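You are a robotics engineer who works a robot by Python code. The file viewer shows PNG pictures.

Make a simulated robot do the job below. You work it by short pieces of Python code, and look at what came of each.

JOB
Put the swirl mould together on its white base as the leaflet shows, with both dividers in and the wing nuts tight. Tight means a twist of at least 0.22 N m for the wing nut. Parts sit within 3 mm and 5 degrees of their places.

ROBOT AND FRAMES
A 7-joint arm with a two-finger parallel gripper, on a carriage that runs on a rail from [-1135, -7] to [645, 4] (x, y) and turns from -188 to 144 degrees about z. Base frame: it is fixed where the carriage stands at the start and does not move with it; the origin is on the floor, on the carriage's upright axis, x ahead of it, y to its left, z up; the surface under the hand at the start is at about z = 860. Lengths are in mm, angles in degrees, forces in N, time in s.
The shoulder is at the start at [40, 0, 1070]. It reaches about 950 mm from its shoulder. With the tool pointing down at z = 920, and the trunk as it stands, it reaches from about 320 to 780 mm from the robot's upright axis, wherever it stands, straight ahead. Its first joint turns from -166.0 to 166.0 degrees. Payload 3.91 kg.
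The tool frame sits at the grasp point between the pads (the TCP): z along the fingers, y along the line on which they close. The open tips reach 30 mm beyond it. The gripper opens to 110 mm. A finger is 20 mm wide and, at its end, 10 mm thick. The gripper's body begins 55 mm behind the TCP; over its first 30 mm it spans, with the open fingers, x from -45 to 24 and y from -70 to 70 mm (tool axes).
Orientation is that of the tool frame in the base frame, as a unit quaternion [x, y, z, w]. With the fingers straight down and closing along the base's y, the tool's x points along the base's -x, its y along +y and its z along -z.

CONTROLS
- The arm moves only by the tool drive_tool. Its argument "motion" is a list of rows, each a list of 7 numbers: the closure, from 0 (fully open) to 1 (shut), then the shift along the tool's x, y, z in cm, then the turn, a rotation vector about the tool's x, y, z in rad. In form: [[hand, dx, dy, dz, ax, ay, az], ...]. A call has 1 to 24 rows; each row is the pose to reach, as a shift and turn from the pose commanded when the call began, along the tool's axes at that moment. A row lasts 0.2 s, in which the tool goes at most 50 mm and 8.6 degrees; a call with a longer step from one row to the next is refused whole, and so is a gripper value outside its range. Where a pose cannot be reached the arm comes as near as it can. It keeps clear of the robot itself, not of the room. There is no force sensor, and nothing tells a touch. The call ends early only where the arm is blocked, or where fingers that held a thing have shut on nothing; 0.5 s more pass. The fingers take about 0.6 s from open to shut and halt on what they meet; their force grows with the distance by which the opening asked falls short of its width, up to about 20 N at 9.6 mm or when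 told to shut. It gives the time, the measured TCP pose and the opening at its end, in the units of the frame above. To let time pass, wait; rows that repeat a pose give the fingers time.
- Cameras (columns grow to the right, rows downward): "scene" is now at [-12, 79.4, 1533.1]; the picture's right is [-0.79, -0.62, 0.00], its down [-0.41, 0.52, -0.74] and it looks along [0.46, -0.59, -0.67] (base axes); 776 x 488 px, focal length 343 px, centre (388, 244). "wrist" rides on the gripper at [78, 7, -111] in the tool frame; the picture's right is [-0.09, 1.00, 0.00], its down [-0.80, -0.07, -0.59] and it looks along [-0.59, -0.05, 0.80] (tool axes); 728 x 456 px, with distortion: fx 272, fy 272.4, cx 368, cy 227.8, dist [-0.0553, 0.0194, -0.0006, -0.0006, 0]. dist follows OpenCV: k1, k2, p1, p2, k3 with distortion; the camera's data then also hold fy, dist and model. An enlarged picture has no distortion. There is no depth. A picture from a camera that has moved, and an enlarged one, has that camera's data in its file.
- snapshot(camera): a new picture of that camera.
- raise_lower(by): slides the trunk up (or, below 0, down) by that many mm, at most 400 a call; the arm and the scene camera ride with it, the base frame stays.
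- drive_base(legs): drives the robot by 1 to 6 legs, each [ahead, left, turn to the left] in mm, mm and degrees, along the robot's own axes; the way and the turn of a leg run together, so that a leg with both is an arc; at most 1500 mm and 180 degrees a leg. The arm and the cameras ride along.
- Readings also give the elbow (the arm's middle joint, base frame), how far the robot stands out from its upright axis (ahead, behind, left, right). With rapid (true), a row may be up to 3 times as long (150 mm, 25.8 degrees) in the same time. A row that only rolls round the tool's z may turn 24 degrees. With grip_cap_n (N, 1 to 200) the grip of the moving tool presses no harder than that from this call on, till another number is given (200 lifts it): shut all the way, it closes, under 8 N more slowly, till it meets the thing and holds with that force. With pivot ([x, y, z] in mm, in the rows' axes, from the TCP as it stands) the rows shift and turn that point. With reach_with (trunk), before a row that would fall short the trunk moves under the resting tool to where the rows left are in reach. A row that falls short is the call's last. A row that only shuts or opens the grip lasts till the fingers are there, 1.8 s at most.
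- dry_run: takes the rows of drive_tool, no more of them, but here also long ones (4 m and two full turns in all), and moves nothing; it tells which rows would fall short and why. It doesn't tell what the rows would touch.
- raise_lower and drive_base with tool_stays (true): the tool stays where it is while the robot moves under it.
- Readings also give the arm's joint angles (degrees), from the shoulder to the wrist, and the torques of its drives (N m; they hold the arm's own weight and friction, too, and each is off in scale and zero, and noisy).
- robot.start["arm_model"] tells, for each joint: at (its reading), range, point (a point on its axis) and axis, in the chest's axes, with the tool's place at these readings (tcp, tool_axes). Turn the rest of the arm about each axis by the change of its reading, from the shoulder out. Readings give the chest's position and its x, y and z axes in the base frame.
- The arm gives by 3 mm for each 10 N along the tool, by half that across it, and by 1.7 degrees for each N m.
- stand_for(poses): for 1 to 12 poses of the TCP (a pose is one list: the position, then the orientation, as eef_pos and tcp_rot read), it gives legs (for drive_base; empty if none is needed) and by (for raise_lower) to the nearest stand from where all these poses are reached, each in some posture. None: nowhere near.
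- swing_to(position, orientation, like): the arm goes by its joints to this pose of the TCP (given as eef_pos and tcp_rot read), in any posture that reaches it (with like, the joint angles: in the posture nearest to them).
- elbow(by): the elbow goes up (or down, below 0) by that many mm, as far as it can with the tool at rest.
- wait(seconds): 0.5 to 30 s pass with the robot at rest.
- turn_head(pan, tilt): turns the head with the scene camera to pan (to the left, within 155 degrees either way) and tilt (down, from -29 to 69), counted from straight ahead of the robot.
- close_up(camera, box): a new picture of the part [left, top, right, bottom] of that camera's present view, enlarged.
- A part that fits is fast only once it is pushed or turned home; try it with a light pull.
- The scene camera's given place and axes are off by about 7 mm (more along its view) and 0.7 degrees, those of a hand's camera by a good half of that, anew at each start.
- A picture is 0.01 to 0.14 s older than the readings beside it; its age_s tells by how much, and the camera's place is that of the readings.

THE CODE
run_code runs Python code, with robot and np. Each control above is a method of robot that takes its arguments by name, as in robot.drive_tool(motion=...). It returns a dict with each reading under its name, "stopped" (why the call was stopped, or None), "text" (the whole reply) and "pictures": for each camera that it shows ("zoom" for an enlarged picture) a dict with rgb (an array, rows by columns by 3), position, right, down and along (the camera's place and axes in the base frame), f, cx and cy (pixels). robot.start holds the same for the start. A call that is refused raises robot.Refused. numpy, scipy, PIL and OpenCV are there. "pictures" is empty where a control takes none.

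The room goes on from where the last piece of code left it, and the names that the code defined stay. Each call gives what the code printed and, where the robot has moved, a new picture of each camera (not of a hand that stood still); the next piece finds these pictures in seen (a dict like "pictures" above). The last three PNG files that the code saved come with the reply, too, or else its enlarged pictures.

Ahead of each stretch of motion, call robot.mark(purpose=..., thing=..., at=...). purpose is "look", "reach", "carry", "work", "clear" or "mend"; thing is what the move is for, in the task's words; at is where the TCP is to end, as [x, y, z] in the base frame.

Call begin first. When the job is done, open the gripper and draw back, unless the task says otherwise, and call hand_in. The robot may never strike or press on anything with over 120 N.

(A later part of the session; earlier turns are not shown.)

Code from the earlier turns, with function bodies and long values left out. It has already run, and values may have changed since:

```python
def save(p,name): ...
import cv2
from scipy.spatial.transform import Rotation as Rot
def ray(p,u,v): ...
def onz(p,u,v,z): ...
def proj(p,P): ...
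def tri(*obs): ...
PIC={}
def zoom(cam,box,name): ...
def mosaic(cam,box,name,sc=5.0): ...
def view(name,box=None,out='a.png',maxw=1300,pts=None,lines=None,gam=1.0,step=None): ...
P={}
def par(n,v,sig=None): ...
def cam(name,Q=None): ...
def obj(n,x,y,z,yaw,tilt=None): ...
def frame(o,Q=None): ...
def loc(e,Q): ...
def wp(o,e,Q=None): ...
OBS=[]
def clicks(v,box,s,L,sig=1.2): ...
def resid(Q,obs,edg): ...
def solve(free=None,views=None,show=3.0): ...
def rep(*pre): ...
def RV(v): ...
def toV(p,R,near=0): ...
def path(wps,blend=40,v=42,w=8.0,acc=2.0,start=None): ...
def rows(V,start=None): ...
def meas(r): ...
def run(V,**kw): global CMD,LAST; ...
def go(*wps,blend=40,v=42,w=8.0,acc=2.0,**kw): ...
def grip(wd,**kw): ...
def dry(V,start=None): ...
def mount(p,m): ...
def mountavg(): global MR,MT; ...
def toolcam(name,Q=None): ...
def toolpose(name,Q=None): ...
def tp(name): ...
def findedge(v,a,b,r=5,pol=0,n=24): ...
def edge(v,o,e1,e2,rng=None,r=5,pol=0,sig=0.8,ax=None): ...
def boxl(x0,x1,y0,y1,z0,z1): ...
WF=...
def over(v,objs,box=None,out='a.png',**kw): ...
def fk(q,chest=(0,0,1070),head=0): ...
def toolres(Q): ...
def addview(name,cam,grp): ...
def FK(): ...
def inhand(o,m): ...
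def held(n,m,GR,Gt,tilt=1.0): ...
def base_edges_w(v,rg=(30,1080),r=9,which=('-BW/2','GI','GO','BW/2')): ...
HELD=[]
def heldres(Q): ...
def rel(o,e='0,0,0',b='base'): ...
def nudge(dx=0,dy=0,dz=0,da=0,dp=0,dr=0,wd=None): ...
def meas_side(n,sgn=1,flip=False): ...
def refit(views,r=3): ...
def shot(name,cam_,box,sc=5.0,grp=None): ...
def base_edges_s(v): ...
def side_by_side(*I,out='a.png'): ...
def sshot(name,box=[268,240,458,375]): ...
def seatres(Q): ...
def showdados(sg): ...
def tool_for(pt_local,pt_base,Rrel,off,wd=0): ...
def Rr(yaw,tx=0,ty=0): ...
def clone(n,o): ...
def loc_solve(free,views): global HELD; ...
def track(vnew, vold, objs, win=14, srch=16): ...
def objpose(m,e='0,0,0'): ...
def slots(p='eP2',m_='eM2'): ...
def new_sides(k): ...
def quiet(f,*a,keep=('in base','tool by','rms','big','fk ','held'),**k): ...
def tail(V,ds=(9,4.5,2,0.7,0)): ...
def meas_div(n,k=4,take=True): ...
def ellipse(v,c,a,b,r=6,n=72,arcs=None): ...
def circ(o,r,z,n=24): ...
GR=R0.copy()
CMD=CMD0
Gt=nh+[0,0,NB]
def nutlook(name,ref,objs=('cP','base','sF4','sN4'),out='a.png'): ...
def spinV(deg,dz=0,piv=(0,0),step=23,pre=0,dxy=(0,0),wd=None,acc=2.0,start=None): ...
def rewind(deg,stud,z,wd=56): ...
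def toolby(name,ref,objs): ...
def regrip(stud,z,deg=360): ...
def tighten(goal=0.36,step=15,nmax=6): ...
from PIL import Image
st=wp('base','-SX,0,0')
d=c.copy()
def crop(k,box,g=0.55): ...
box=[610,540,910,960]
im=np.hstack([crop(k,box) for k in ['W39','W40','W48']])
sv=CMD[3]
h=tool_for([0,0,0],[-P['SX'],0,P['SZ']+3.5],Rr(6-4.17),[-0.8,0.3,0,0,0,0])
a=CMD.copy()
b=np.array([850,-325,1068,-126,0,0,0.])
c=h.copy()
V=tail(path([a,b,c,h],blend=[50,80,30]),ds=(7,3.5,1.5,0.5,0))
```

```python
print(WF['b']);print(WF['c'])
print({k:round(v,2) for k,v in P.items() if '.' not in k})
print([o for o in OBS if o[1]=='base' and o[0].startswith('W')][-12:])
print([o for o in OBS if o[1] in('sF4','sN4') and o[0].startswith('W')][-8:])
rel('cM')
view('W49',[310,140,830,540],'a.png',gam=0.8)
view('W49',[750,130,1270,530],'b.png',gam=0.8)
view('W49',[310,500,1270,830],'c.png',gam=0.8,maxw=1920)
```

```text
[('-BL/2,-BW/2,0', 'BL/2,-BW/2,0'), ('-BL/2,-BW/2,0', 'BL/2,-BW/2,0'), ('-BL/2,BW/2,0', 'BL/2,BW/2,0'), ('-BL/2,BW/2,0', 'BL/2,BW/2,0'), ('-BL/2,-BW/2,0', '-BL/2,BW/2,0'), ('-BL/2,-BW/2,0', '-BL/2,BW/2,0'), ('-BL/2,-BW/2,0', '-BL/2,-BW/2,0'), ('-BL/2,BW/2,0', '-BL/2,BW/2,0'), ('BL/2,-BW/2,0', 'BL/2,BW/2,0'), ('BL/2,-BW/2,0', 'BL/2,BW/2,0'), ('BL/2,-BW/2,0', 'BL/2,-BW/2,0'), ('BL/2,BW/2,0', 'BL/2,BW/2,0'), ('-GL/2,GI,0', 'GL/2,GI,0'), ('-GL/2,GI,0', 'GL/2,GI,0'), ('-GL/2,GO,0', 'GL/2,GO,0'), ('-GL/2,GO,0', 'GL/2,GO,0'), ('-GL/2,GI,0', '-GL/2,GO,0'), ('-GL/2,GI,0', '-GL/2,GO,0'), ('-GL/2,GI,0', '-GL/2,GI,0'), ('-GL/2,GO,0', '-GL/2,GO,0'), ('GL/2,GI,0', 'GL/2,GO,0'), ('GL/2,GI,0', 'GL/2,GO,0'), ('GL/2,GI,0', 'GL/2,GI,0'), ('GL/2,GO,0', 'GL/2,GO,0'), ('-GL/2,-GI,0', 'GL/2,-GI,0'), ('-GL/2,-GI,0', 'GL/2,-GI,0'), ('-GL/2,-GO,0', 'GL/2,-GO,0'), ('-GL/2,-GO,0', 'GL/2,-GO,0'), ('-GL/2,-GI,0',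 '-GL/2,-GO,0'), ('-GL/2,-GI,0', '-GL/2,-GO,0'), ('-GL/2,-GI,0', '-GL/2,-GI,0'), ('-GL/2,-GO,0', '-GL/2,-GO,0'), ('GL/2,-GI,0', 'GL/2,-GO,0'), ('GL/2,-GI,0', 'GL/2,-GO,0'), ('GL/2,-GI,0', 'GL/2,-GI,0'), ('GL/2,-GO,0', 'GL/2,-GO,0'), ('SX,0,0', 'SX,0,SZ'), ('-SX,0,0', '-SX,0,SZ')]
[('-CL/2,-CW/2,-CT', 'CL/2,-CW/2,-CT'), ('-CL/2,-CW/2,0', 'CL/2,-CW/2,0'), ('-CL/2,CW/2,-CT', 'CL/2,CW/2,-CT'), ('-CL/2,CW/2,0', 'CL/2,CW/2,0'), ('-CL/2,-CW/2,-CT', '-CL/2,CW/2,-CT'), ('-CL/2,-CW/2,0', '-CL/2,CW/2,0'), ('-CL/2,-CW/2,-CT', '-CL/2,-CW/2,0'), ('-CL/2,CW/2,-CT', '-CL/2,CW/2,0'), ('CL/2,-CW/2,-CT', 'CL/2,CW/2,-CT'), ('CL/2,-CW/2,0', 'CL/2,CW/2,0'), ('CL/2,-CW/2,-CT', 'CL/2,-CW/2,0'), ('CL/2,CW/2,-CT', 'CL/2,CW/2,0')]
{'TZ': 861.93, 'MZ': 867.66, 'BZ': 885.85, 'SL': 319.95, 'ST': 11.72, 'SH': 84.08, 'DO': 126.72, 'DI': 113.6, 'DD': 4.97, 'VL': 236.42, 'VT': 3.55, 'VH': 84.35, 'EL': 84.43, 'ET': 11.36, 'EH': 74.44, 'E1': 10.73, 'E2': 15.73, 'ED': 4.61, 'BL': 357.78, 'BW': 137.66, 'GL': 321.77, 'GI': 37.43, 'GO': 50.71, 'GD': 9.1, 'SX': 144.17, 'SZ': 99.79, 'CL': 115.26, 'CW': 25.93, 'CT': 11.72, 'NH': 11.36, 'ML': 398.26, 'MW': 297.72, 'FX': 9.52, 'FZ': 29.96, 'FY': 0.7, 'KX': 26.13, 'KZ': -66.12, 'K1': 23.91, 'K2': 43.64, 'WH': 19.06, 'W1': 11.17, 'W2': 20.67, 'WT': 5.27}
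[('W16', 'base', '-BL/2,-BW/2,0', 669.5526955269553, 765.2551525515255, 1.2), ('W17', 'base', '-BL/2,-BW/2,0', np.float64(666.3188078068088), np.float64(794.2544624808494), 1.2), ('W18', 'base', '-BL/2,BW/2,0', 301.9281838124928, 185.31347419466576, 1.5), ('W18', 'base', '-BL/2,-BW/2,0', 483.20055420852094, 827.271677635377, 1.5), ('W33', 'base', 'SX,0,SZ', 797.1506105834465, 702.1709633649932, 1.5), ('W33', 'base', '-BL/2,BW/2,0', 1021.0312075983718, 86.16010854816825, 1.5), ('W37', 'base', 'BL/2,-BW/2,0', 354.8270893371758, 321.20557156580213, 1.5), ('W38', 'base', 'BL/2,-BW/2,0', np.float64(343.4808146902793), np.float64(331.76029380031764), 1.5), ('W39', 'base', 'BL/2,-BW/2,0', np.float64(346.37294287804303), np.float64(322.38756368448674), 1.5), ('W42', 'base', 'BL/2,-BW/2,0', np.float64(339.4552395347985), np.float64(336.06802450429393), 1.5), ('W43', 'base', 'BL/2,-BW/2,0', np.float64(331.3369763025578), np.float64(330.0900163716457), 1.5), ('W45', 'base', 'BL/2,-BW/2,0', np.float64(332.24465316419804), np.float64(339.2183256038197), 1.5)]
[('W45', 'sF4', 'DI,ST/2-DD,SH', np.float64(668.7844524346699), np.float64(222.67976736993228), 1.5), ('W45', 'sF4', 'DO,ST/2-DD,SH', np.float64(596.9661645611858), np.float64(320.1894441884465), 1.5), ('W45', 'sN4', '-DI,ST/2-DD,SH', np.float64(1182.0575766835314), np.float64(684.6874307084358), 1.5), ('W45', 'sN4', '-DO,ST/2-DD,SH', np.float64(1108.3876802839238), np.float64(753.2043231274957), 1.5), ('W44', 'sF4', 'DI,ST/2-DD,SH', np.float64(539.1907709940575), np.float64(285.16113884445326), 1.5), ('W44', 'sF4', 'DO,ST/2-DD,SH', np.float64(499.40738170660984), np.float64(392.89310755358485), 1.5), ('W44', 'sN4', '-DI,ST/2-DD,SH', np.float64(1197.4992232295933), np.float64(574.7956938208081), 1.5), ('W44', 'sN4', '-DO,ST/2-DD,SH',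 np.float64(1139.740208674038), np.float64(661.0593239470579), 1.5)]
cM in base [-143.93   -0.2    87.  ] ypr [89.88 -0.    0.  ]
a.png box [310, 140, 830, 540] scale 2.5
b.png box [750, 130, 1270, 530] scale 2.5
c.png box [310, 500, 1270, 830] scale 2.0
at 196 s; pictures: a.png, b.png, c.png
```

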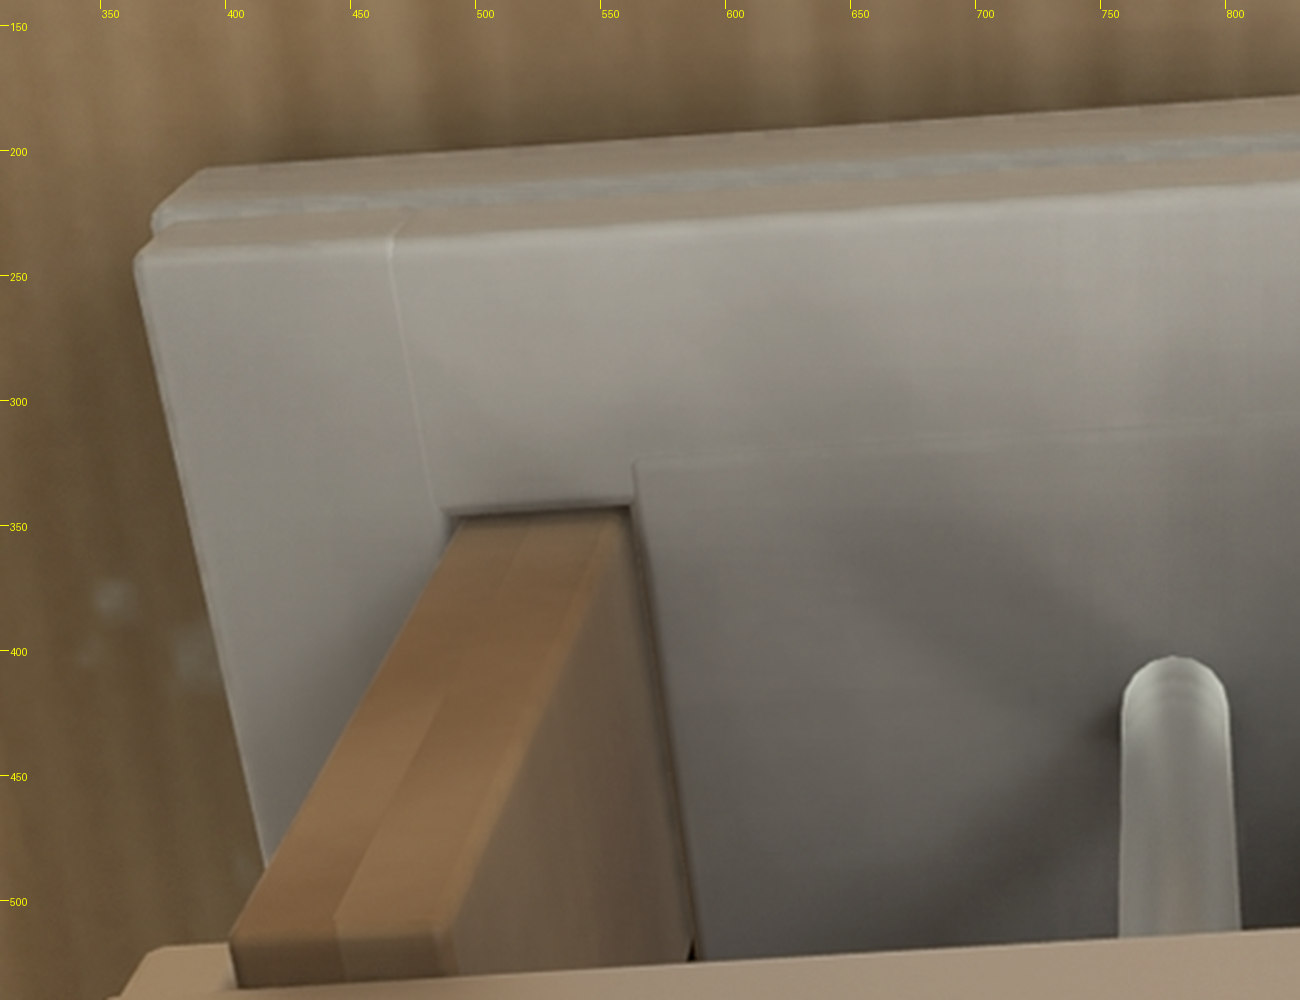

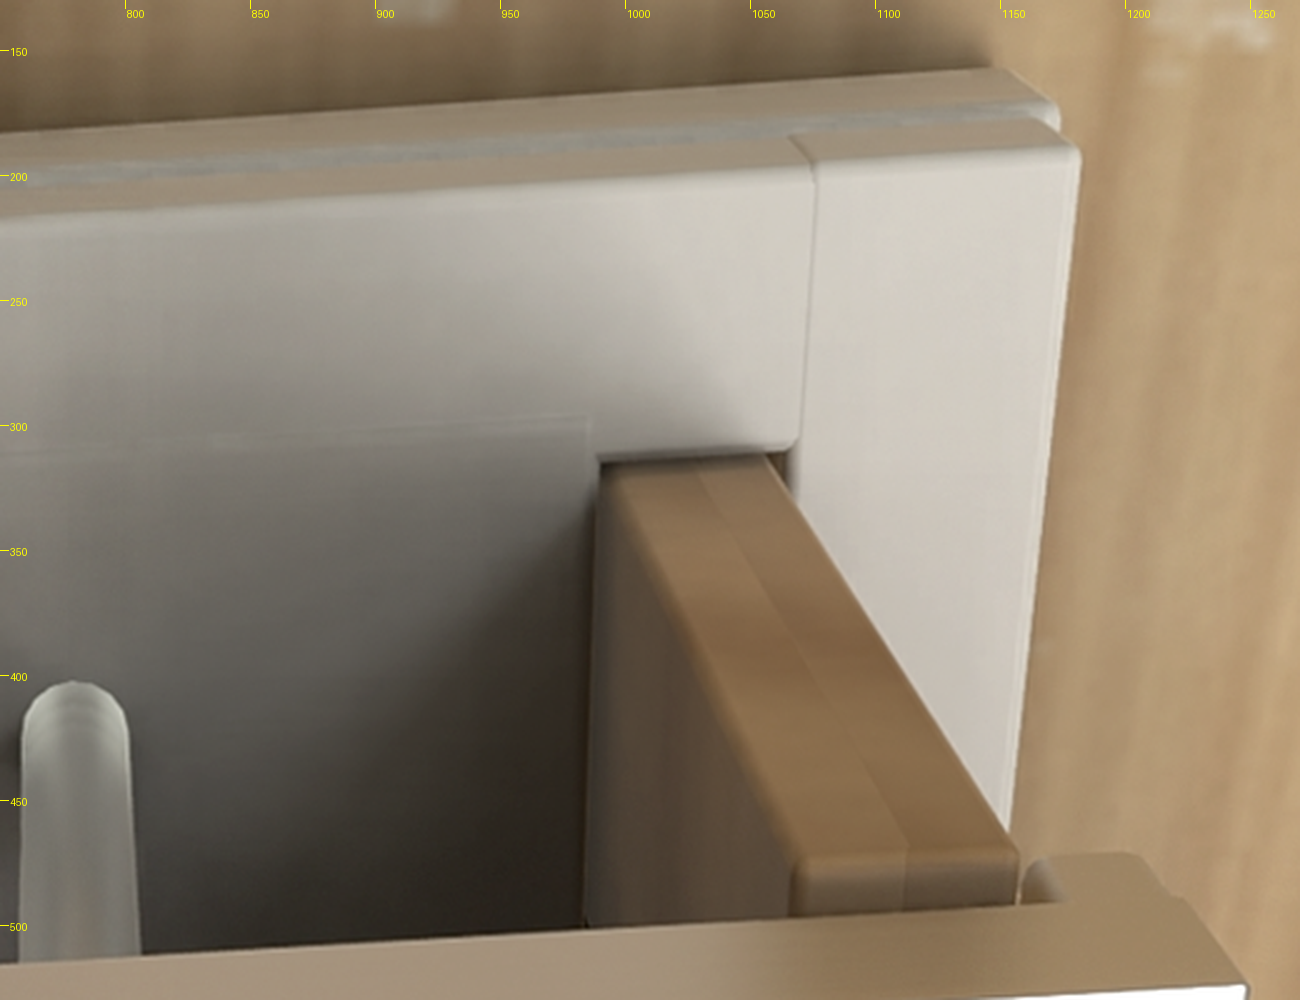

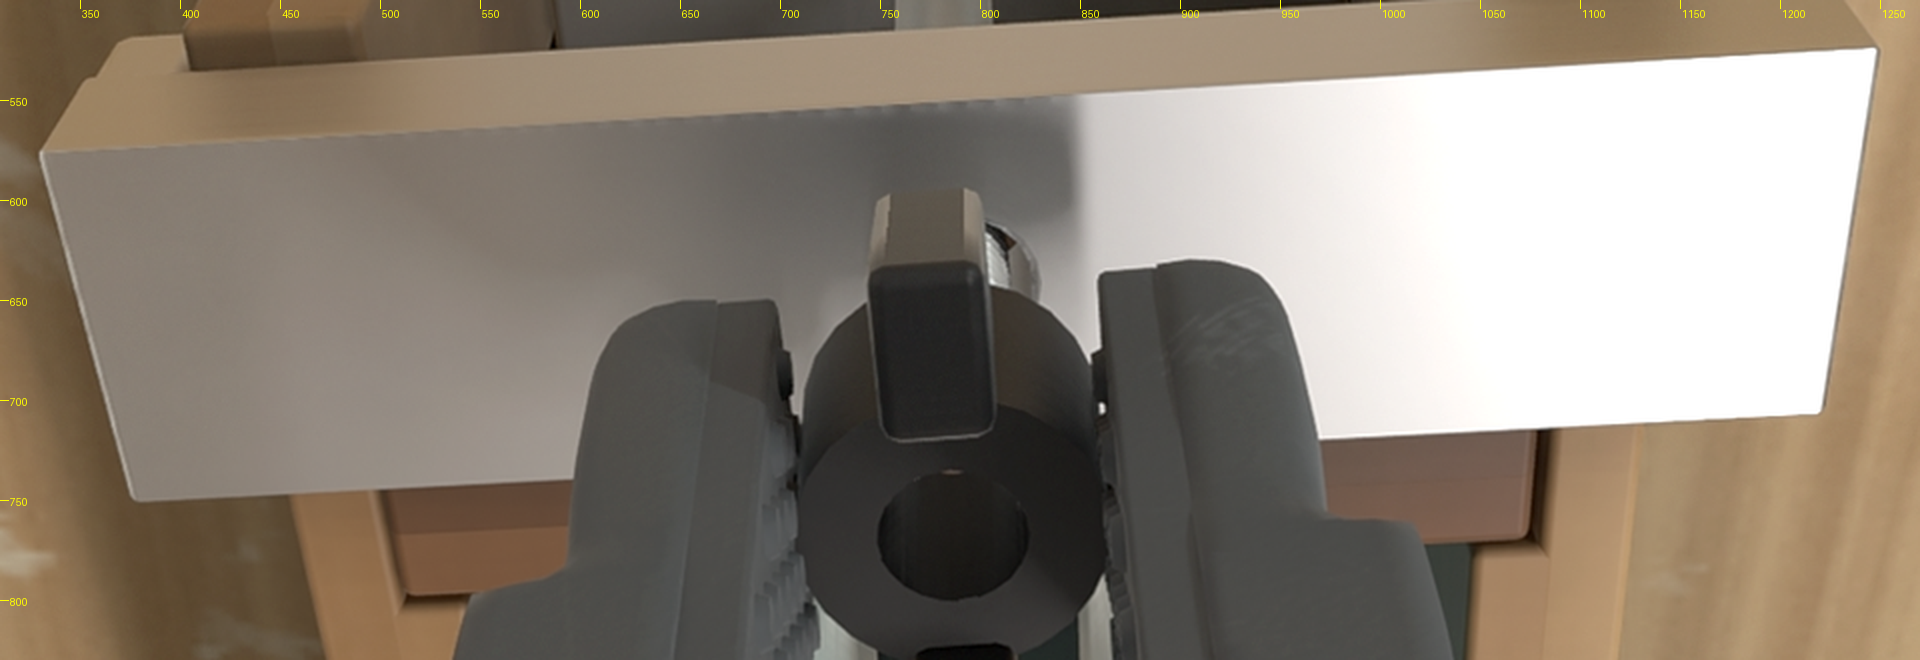

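```python
OBS[:]=[o for o in OBS if o[0]!='W49']
clicks('W49',(310,140),2.5,{'base':{'-BL/2,-BW/2,0':(133,256),'-GL/2,-GO,0':(443,511),'-GL/2,-GI,0':(634,499),'-SX,0,0':(1175,708)}},1.5)
clicks('W49',(750,130),2.5,{'base':{'-BL/2,BW/2,0':(1082,150),'-GL/2,GO,0':(793,446),'-GL/2,GI,0':(595,457)}},1.5)
clicks('W49',(310,500),2.0,{'cM':{'-CL/2,CW/2,0':(39,152),'CL/2,CW/2,0':(1879,47),'-CL/2,-CW/2,0':(131,502),'CL/2,-CW/2,0':(1824,413)}},1.2)
loc_solve(['gW49','cM'],['W49'])
v=tp('W49');x=objpose(v);rel('cM')
print('stud',-P['SX'],P['SZ'])
c=cam('W49');Rb,tb=frame('base')
th=np.linspace(0,2*np.pi,41)
def circ(cn,r,R=np.eye(3)):
    q=proj(c,[cn+R@[r*np.cos(t),r*np.sin(t),0] for t in th]);return [(q[i],q[i+1]) for i in range(len(q)-1)]
Rn=RV(v)@GR;tn=RV(v)@Gt+v[:3]
L=circ(wp('base','-SX,0,0'),3.9)+circ(wp('base','-SX,0,30'),3.9)+circ(wp('base','-SX,0,87'),3.9)+circ(wp('cM','0,0,0'),5.5)+circ(tn,8,Rn)+circ(tn+Rn@[0,0,P['NH']],8,Rn)+circ(tn+Rn@[0,0,P['NH']],4.1,Rn)
view('W49',[600,380,1000,880],'a.png',lines=L,gam=0.6)
```

```text
rms 0.57
tool by vision [ 316.73 -379.77 1022.27    5.95    0.23    0.08] vis-cmd [ 0.09 -0.   -0.46 -0.05  0.23  0.08] vis-meas [-0.87 -1.37 -0.63 -0.12  0.12  0.08]
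held 0,0,0 in base [-143.45   -0.32  102.82] ypr [1.78 0.23 0.08]
cM in base [-143.82    0.45   87.06] ypr [89.99 -0.   -0.  ]
stud -144.1723947579281 99.78559664173943
a.png box [600, 380, 1000, 880] scale 2.0
at 196 s; pictures: a.png
```

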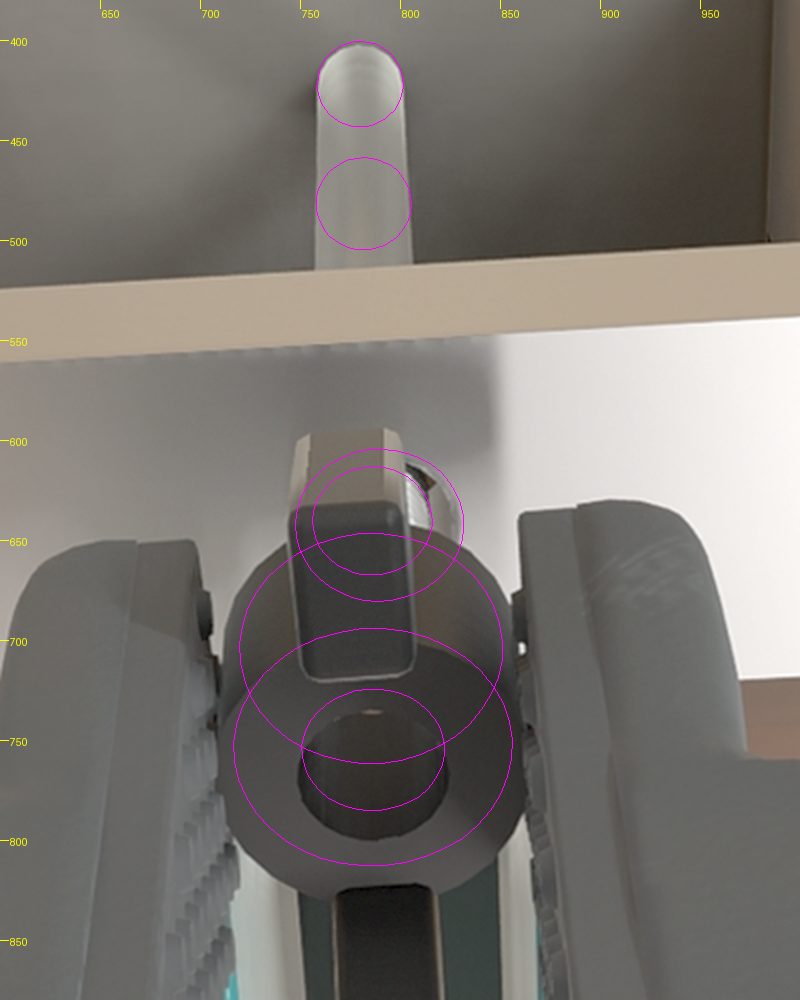

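```python
V=np.array([nudge(-0.7,0.2,-1.5),nudge(-0.7,0.2,-4),nudge(-0.7,0.2,-7),nudge(-0.7,0.2,-9),nudge(-0.7,0.2,-9.8)])
robot.mark(purpose='carry',thing='second wing nut',at=[float(x) for x in V[-1][:3]])
r=run(V);FK()
v=toolby('W50','W49',['base','cM']);objpose(v)
print(len([o for o in OBS if o[0]=='W50']))
box=[610,540,910,960]
im=np.hstack([crop(k,box) for k in ['W49','W50','W41']])
Image.fromarray(im).resize((im.shape[1]*2,im.shape[0]*2),Image.LANCZOS).save('/tmp/c.png')
```

```text
t=197.0 rows=5 cmd [ 315.93 -379.62 1012.94    6.      0.      0.      0.  ] meas-cmd [-1.33 -1.08  4.46 -0.04  0.23 -0.1 ] grip 17.1 
   q [94.3, 33.7, -50.8, 100.3, 29.7, 60.1, -161.2] tau [-0.86, -9.88, -0.76, -4.44, 0.03, -0.13, -0.02] chest [611.1, 3.3, 1069.7]
fk [ 313.77 -380.35 1018.67    6.02    0.28   -0.15] fk-cmd [-2.16 -0.74  5.73  0.01  0.28 -0.15]
rms 0.71
tool by vision [ 313.63 -379.99 1018.09    6.07    0.34    0.  ] vis-cmd [-2.3  -0.37  5.15  0.07  0.34  0.  ] vis-meas [-0.97  0.71  0.69  0.11  0.11  0.1 ]
held 0,0,0 in base [-146.62   -0.36   98.63] ypr [1.9  0.34 0.  ]
11
at 197 s; pictures: scene, wrist, c.png
```

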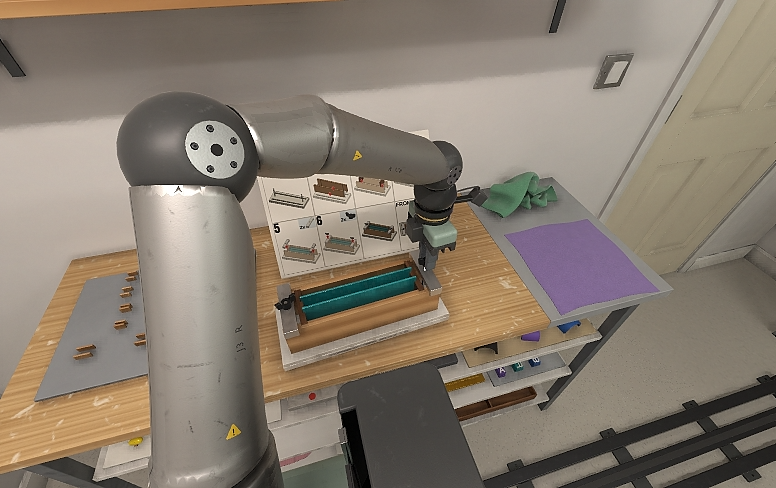

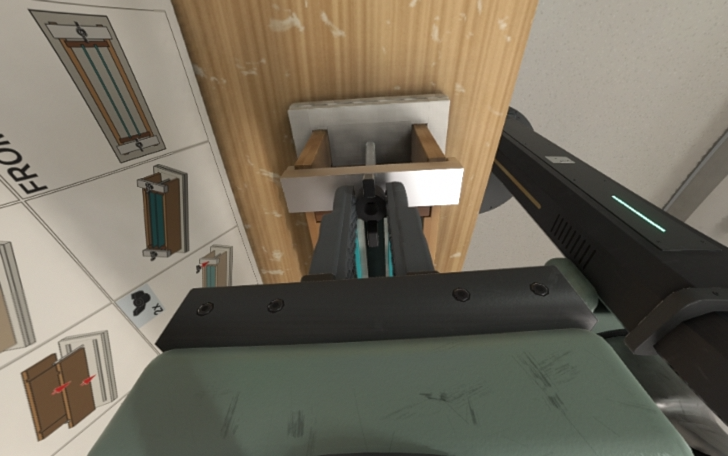

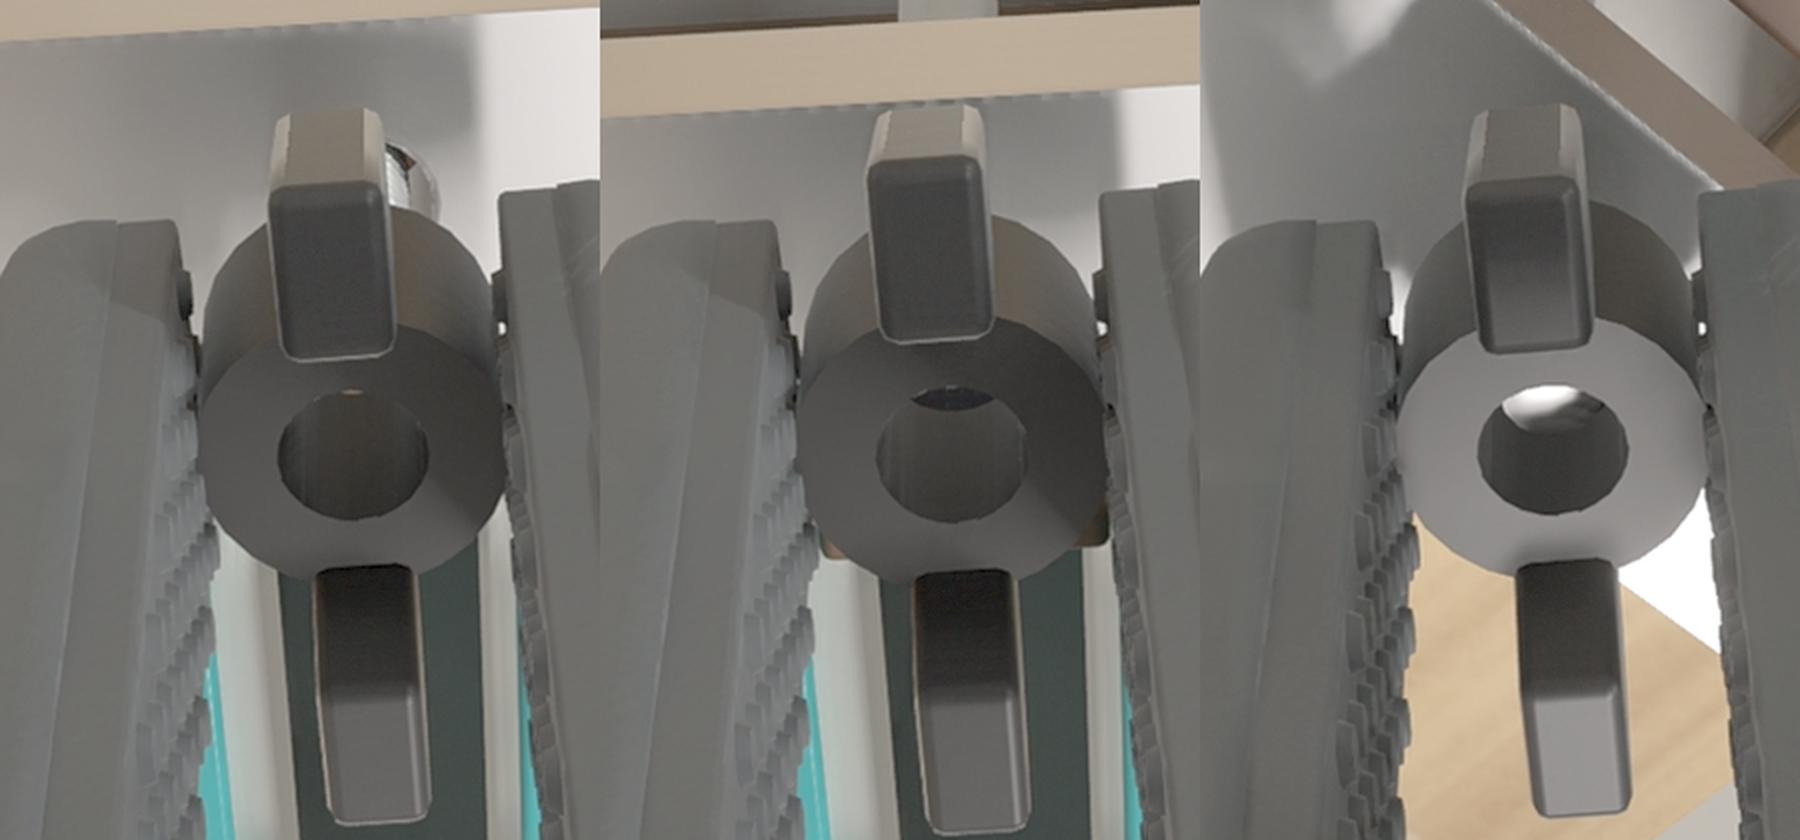

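```python
from scipy.optimize import least_squares
c49=toolcam('W49');c50=toolcam('W50')
cv=lambda L:np.array([[610+(x+.5)/2,540+(y+.5)/2] for x,y in L])
A=cv([(326,182),(338,357),(371.5,698),(381,823),(353,455.5)])
B=cv([(325,156),(337,341),(369.5,700),(379,832),(352,453.5)])
def mod(g): return np.array([[-g[0],0,g[1]],[-g[2],0,g[3]],[g[2],0,g[3]],[g[0],0,g[1]],[0,0,g[4]]])
def pose(p): return GR@Rot.from_euler('ZY',[p[3],p[4]],degrees=True).as_matrix(),Gt+p[:3]
def res(x):
    g=x[:5];M=mod(g);Ra,ta=pose(np.r_[0,x[5],0,x[6],0]);Rb_,tb_=pose(x[7:12])
    return np.r_[(proj(c49,M@Ra.T+ta)-A).ravel(),(proj(c50,M@Rb_.T+tb_)-B).ravel()]
s=least_squares(res,[20,19,11,24,14.5,0,0,0,0,0,0,0]);print(s.x.round(2),s.fun.round(1))
Rn,tn=pose(s.x[7:12]);Rb,tb=frame('base')
for zz in (0,3,7,14):
    print(zz,(Rb.T@(RV(v)@(tn+Rn@[0,0,zz])+v[:3]-tb)).round(2))
p=mosaic('scene',[400,235,456,290],'S50',6);view('S50',None,'a.png',gam=0.6)
view('W50',[560,480,1020,1000],'b.png',gam=0.5)
```

```text
[20.92 21.43 11.16 22.08 14.05 -0.   -0.54  0.92  0.04 -2.25 -0.75 -2.8 ] [-0.7 -0.3  0.9  0.2 -0.8  0.1  0.2 -0.3  0.4  0.2 -0.6  0.4  0.8 -0.3
 -0.7 -0.   0.2  0.2  0.3 -0.2]
0 [-147.52   -0.36  100.89]
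3 [-147.65   -0.36  103.89]
7 [-147.82   -0.36  107.88]
14 [-148.12   -0.37  114.88]
a.png box [0, 0, 774, 486] scale 1.6796
b.png box [560, 480, 1020, 1000] scale 1.9231
at 197 s; pictures: a.png, b.png
```

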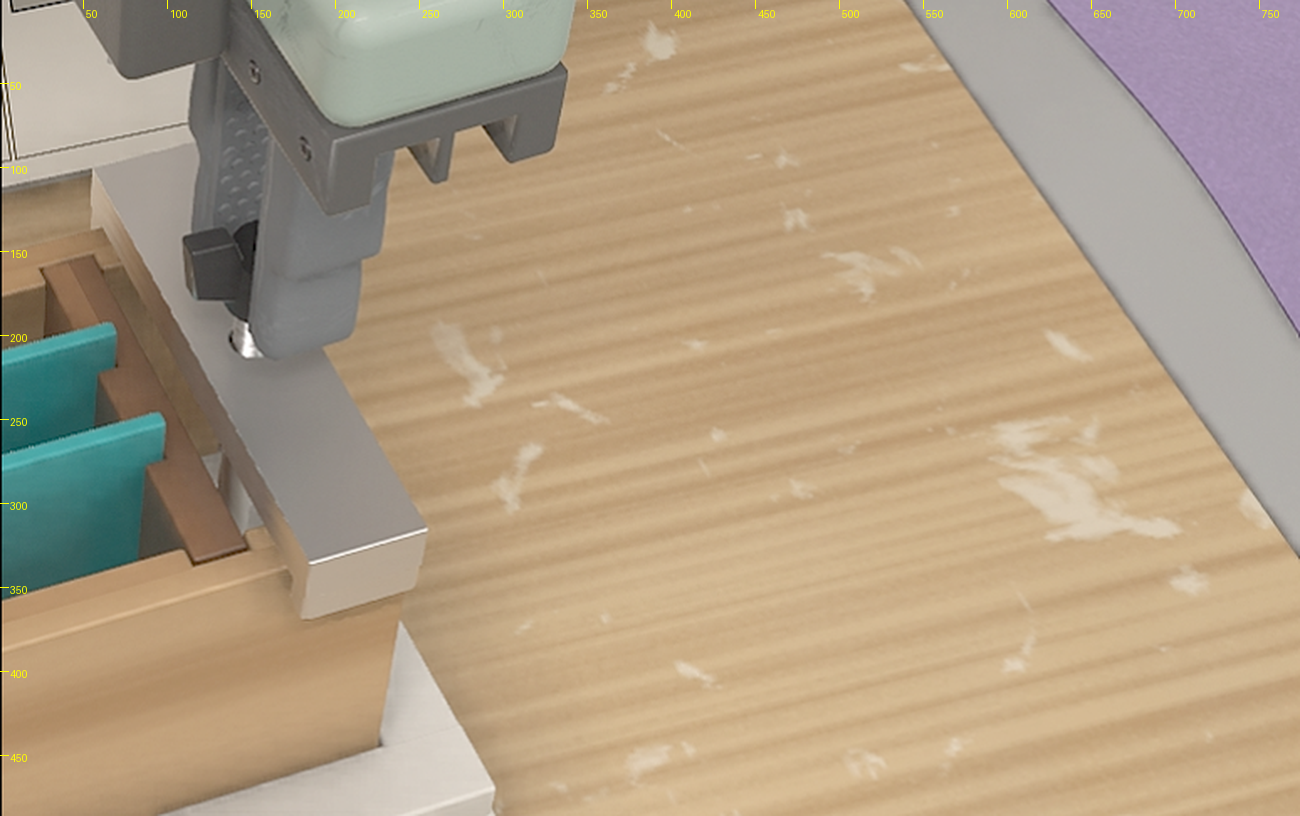

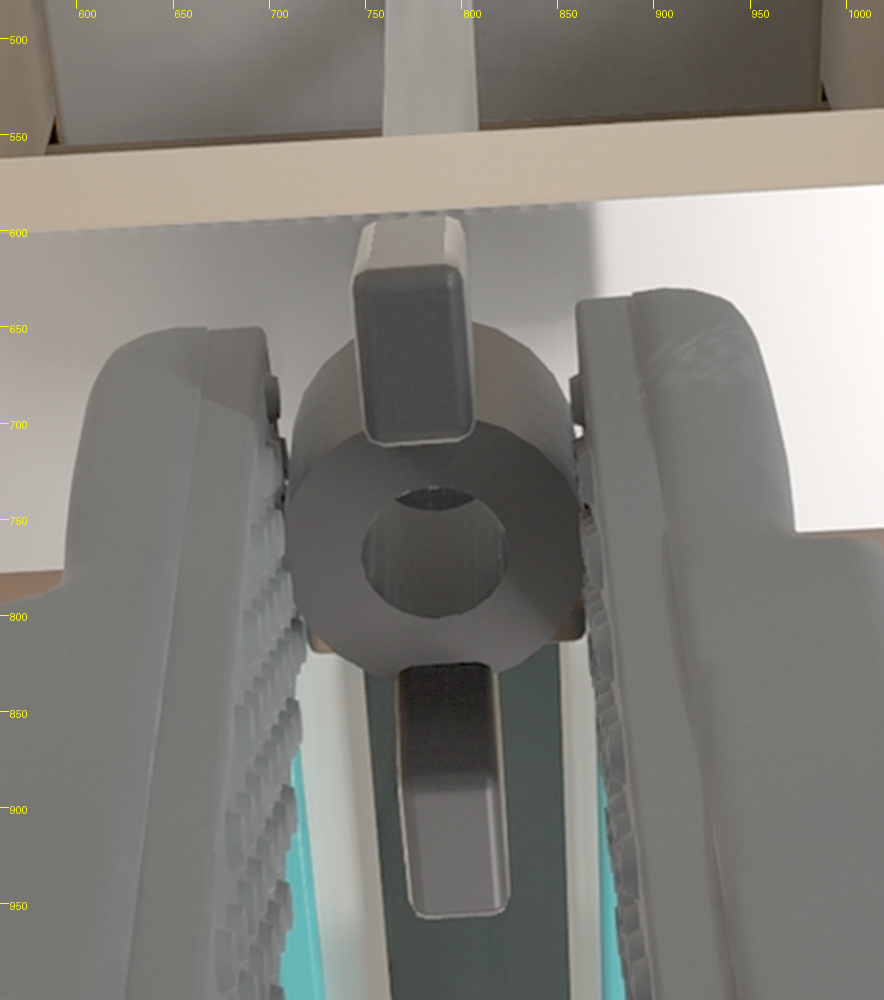

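```python
NG=s.x[:5].copy()
def nutfit(name,ref='W49',refpts=A):
    a=cv2.cvtColor(PIC[ref]['rgb'],cv2.COLOR_RGB2GRAY)
    return None
V=np.array([nudge(0.3,0.1,3.0),nudge(1.1,0.3,3.7),nudge(1.7,0.3,3.7)])
robot.mark(purpose='mend',thing='second wing nut',at=[float(x) for x in V[-1][:3]])
r=run(V);FK()
v=toolby('W51','W49',['base','cM']);objpose(v)
im=np.hstack([crop(k,box) for k in ['W49','W50','W51']])
Image.fromarray(im).resize((im.shape[1]*2,im.shape[0]*2),Image.LANCZOS).save('/tmp/c.png')
```

```text
t=197.9 rows=3 cmd [ 317.6  -379.2  1016.64    6.      0.      0.      0.  ] meas-cmd [-0.6  -1.2  -0.24  0.07  0.23  0.01] grip 17.2 
   q [93.9, 33.6, -50.8, 100.8, 29.5, 59.8, -161.0] tau [-1.15, -15.81, -3.17, -7.28, -0.04, -0.13, -0.01] chest [610.9, 2.8, 1069.4]
fk [ 316.75 -379.76 1016.84    6.1     0.26    0.07] fk-cmd [-0.85 -0.56  0.2   0.1   0.26  0.07]
rms 0.66
tool by vision [ 316.08 -379.76 1016.03    6.05    0.25    0.11] vis-cmd [-1.52 -0.57 -0.61  0.04  0.25  0.11] vis-meas [-0.92  0.64 -0.37 -0.03  0.02  0.1 ]
held 0,0,0 in base [-144.1    -0.25   96.58] ypr [1.87 0.25 0.11]
at 198 s; pictures: scene, wrist, c.png
```

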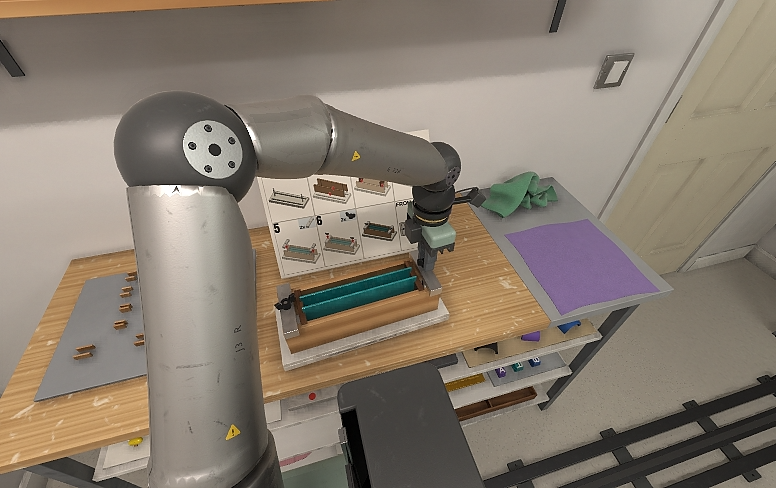

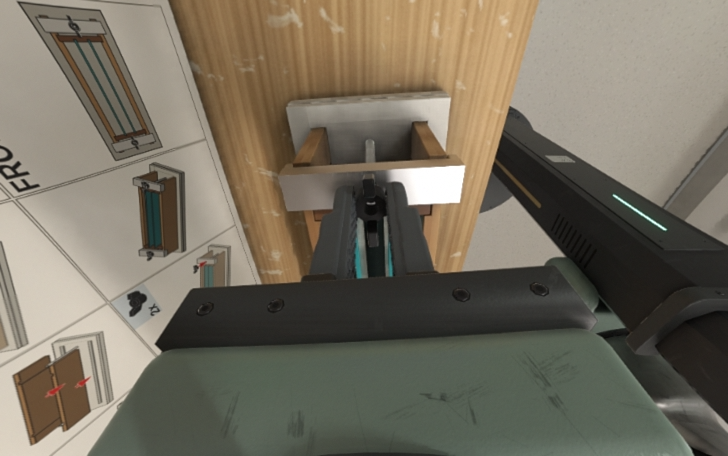

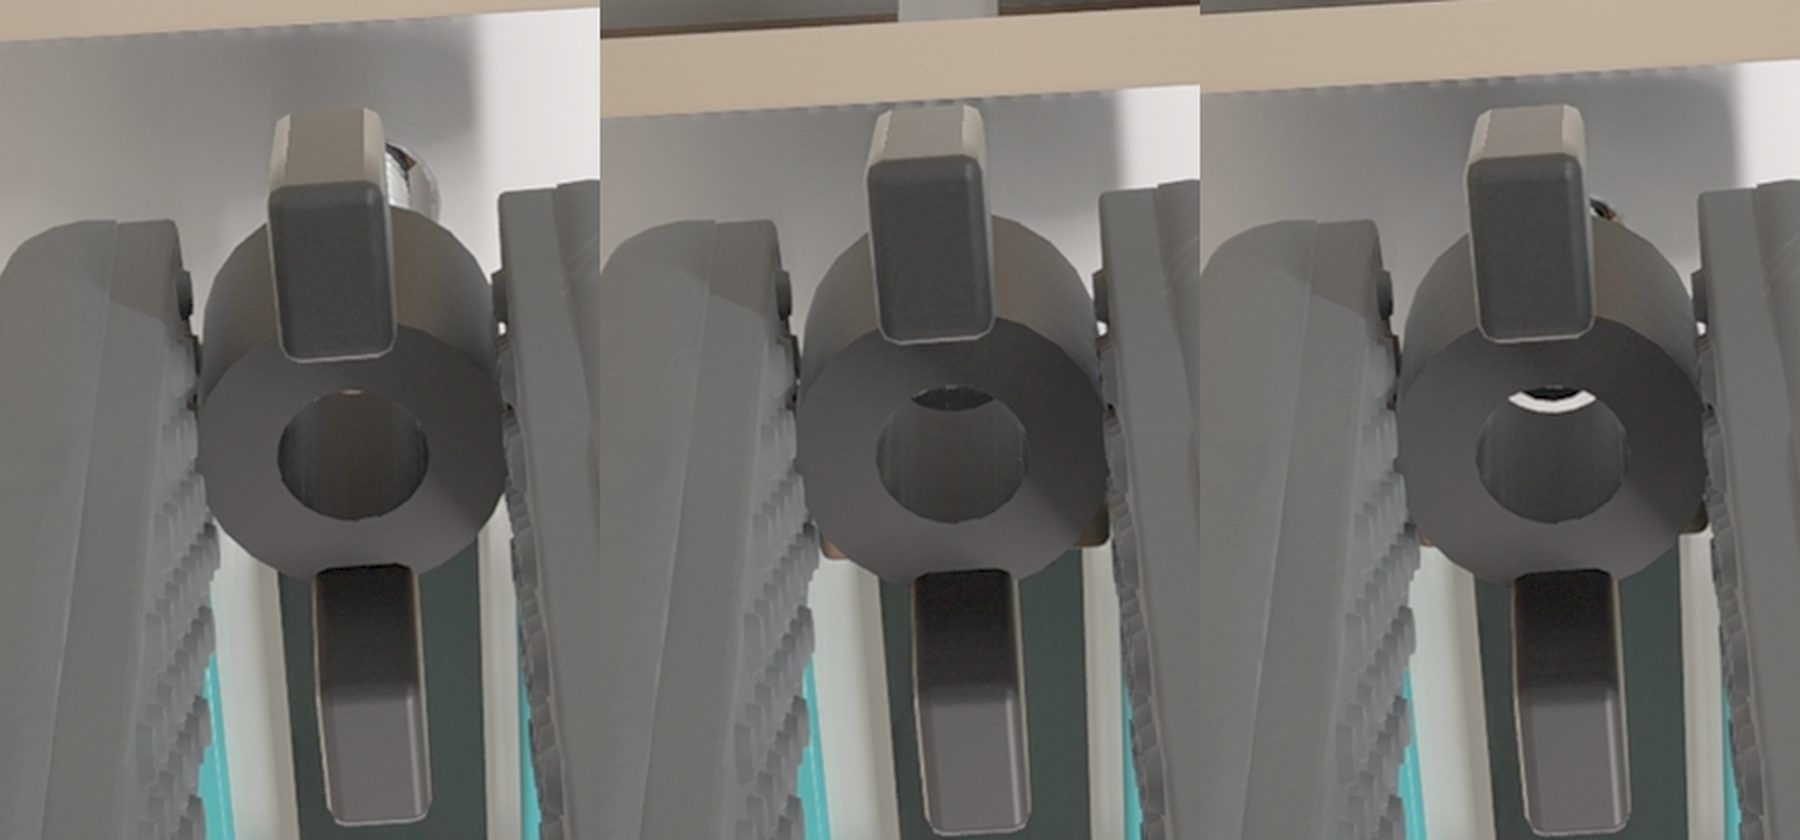

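```python
V=np.array([nudge(0,0.1,-2.2),nudge(0,0.1,-4.5),nudge(0,0.1,-5.9)])
robot.mark(purpose='carry',thing='second wing nut',at=[float(x) for x in V[-1][:3]])
r=run(V);FK()
v=toolby('W52','W49',['base','cM']);objpose(v)
im=np.hstack([crop(k,box) for k in ['W51','W52','W42']])
Image.fromarray(im).resize((im.shape[1]*2,im.shape[0]*2),Image.LANCZOS).save('/tmp/c.png')
```

```text
t=198.5 rows=3 cmd [ 317.59 -379.1  1010.74    6.      0.      0.      0.  ] meas-cmd [-1.19  0.5   2.16 -0.04  0.11  0.01] grip 17.3 
   q [94.1, 33.9, -50.5, 101.0, 29.8, 59.3, -161.1] tau [-1.47, -14.59, -2.74, -7.13, -0.03, -0.16, -0.05] chest [610.8, 2.9, 1069.6]
fk [ 316.64 -380.19 1012.82    6.02    0.29    0.03] fk-cmd [-0.95 -1.09  2.08  0.01  0.29  0.03]
rms 0.63
tool by vision [ 316.02 -379.57 1012.32    6.01    0.33    0.06] vis-cmd [-1.57 -0.47  1.58  0.01  0.33  0.06] vis-meas [-0.38 -0.97 -0.58  0.05  0.21  0.05]
held 0,0,0 in base [-144.19   -0.09   92.86] ypr [1.84 0.33 0.06]
at 199 s; pictures: scene, wrist, c.png
```

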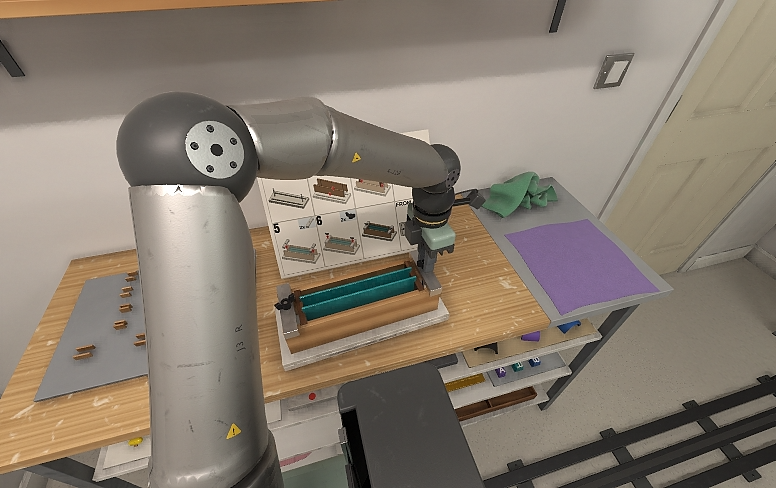

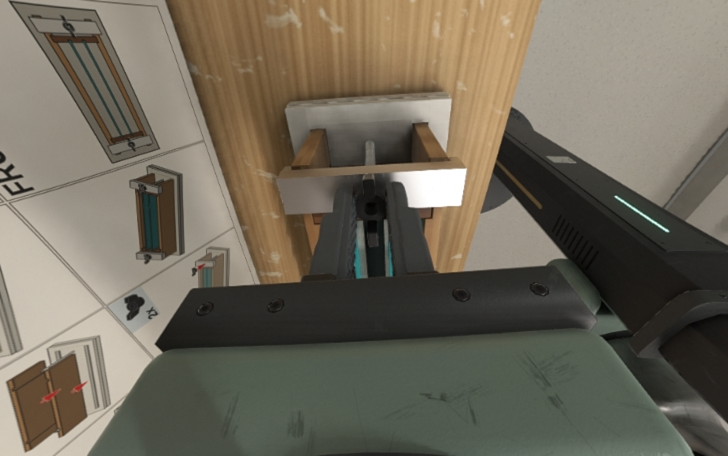

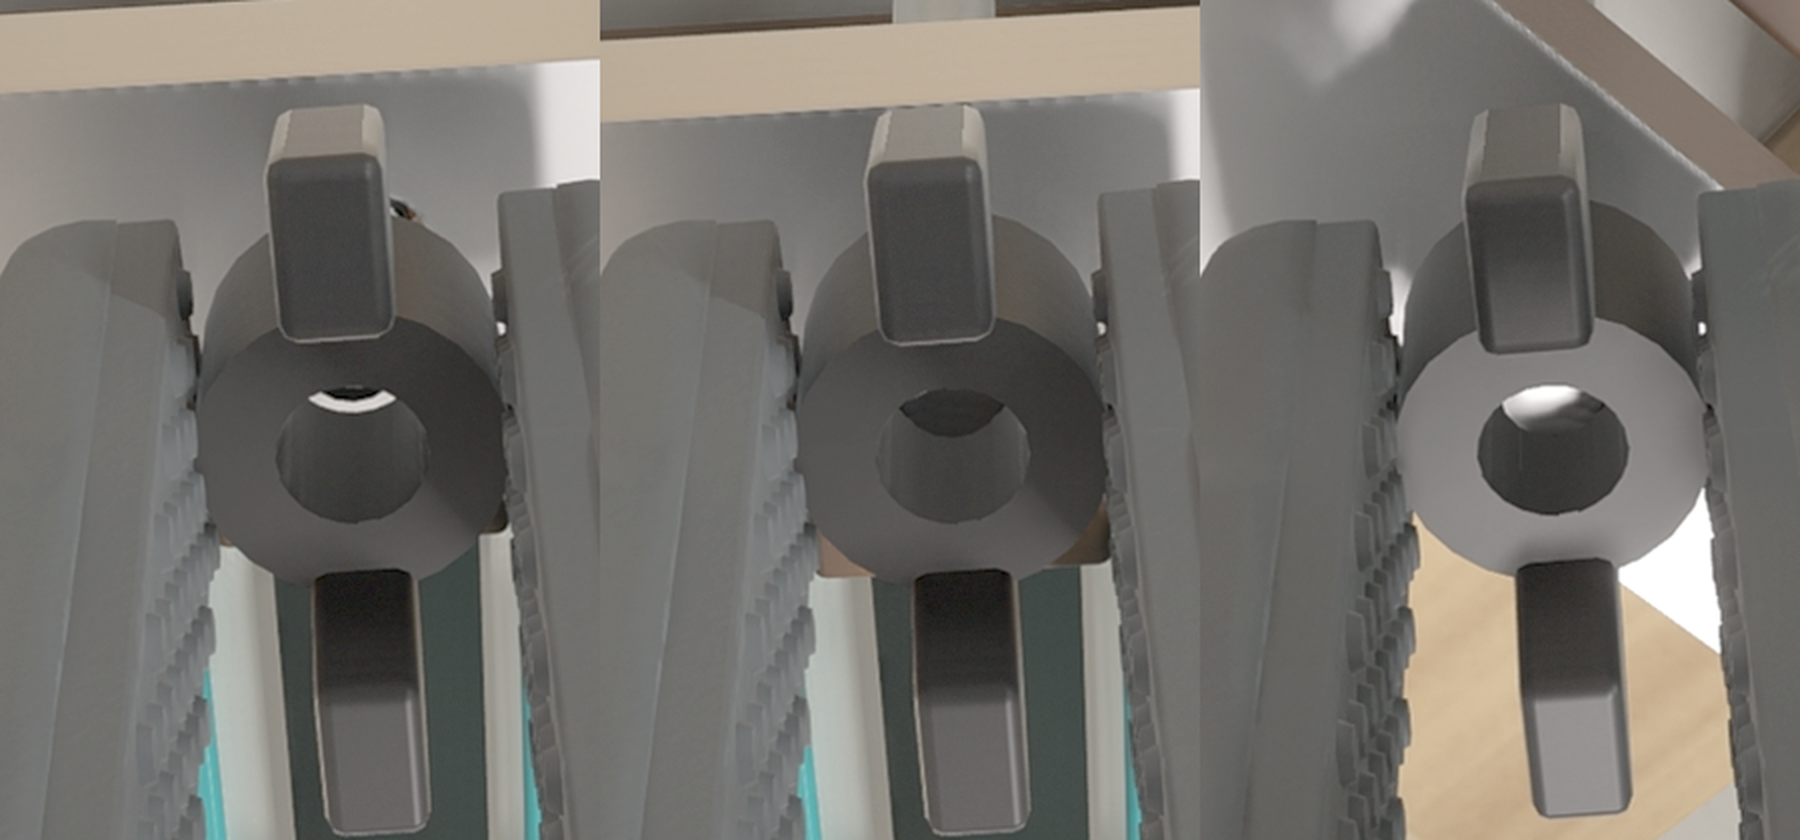

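```python
V=spinV(360,dz=1.25,piv=(-0.8,-0.1),step=23,pre=-0.3,dxy=(-1.0,-0.2),acc=3)
dry(V)
robot.mark(purpose='work',thing='second wing nut',at=[float(x) for x in V[-1][:3]])
r=run(V);FK();print(r['elbow'] if 'elbow' in r else [k for k in r])
v=toolby('W53','W49',['base','cM']);objpose(v)
im=np.hstack([crop(k,box) for k in ['W49','W52','W53']])
Image.fromarray(im).resize((im.shape[1]*2,im.shape[0]*2),Image.LANCZOS).save('/tmp/c.png')
```

```text
would fall short: row 10, 11, 12, 13, 14, 15, 16 (row 10: the arm would meet the robot's body; short by 1.0 mm and 132.0 degrees; another posture of the arm reaches the last pose; with reach_with the robot looks for a place from which the rows are in reach)
t=202.7 rows=19 cmd [ 316.59 -379.3  1009.79 -354.      0.      0.      0.  ] meas-cmd [-0.39  0.4   2.51 -0.27 -0.11 -0.12] grip 16.8 
   q [81.3, 77.8, -100.7, 100.9, 76.0, 98.1, 170.3] tau [0.46, -15.63, -7.47, -2.03, 0.04, -0.91, -0.01] chest [610.9, 3.8, 1070.1]
fk [ 315.95 -380.04 1011.02 -354.21   -0.13   -0.16] fk-cmd [-0.65 -0.74  1.23 -0.21 -0.13 -0.16]
[672.9, -364.6, 1157.1]
rms 0.67
tool by vision [ 315.8  -379.53 1011.19 -354.22   -0.1    -0.05] vis-cmd [-0.8  -0.24  1.4  -0.22 -0.1  -0.05] vis-meas [-0.4  -0.63 -1.11  0.05  0.01  0.07]
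held 0,0,0 in base [-144.16   -0.09   91.74] ypr [ 1.61 -0.1  -0.05]
at 203 s; pictures: scene, wrist, c.png
```

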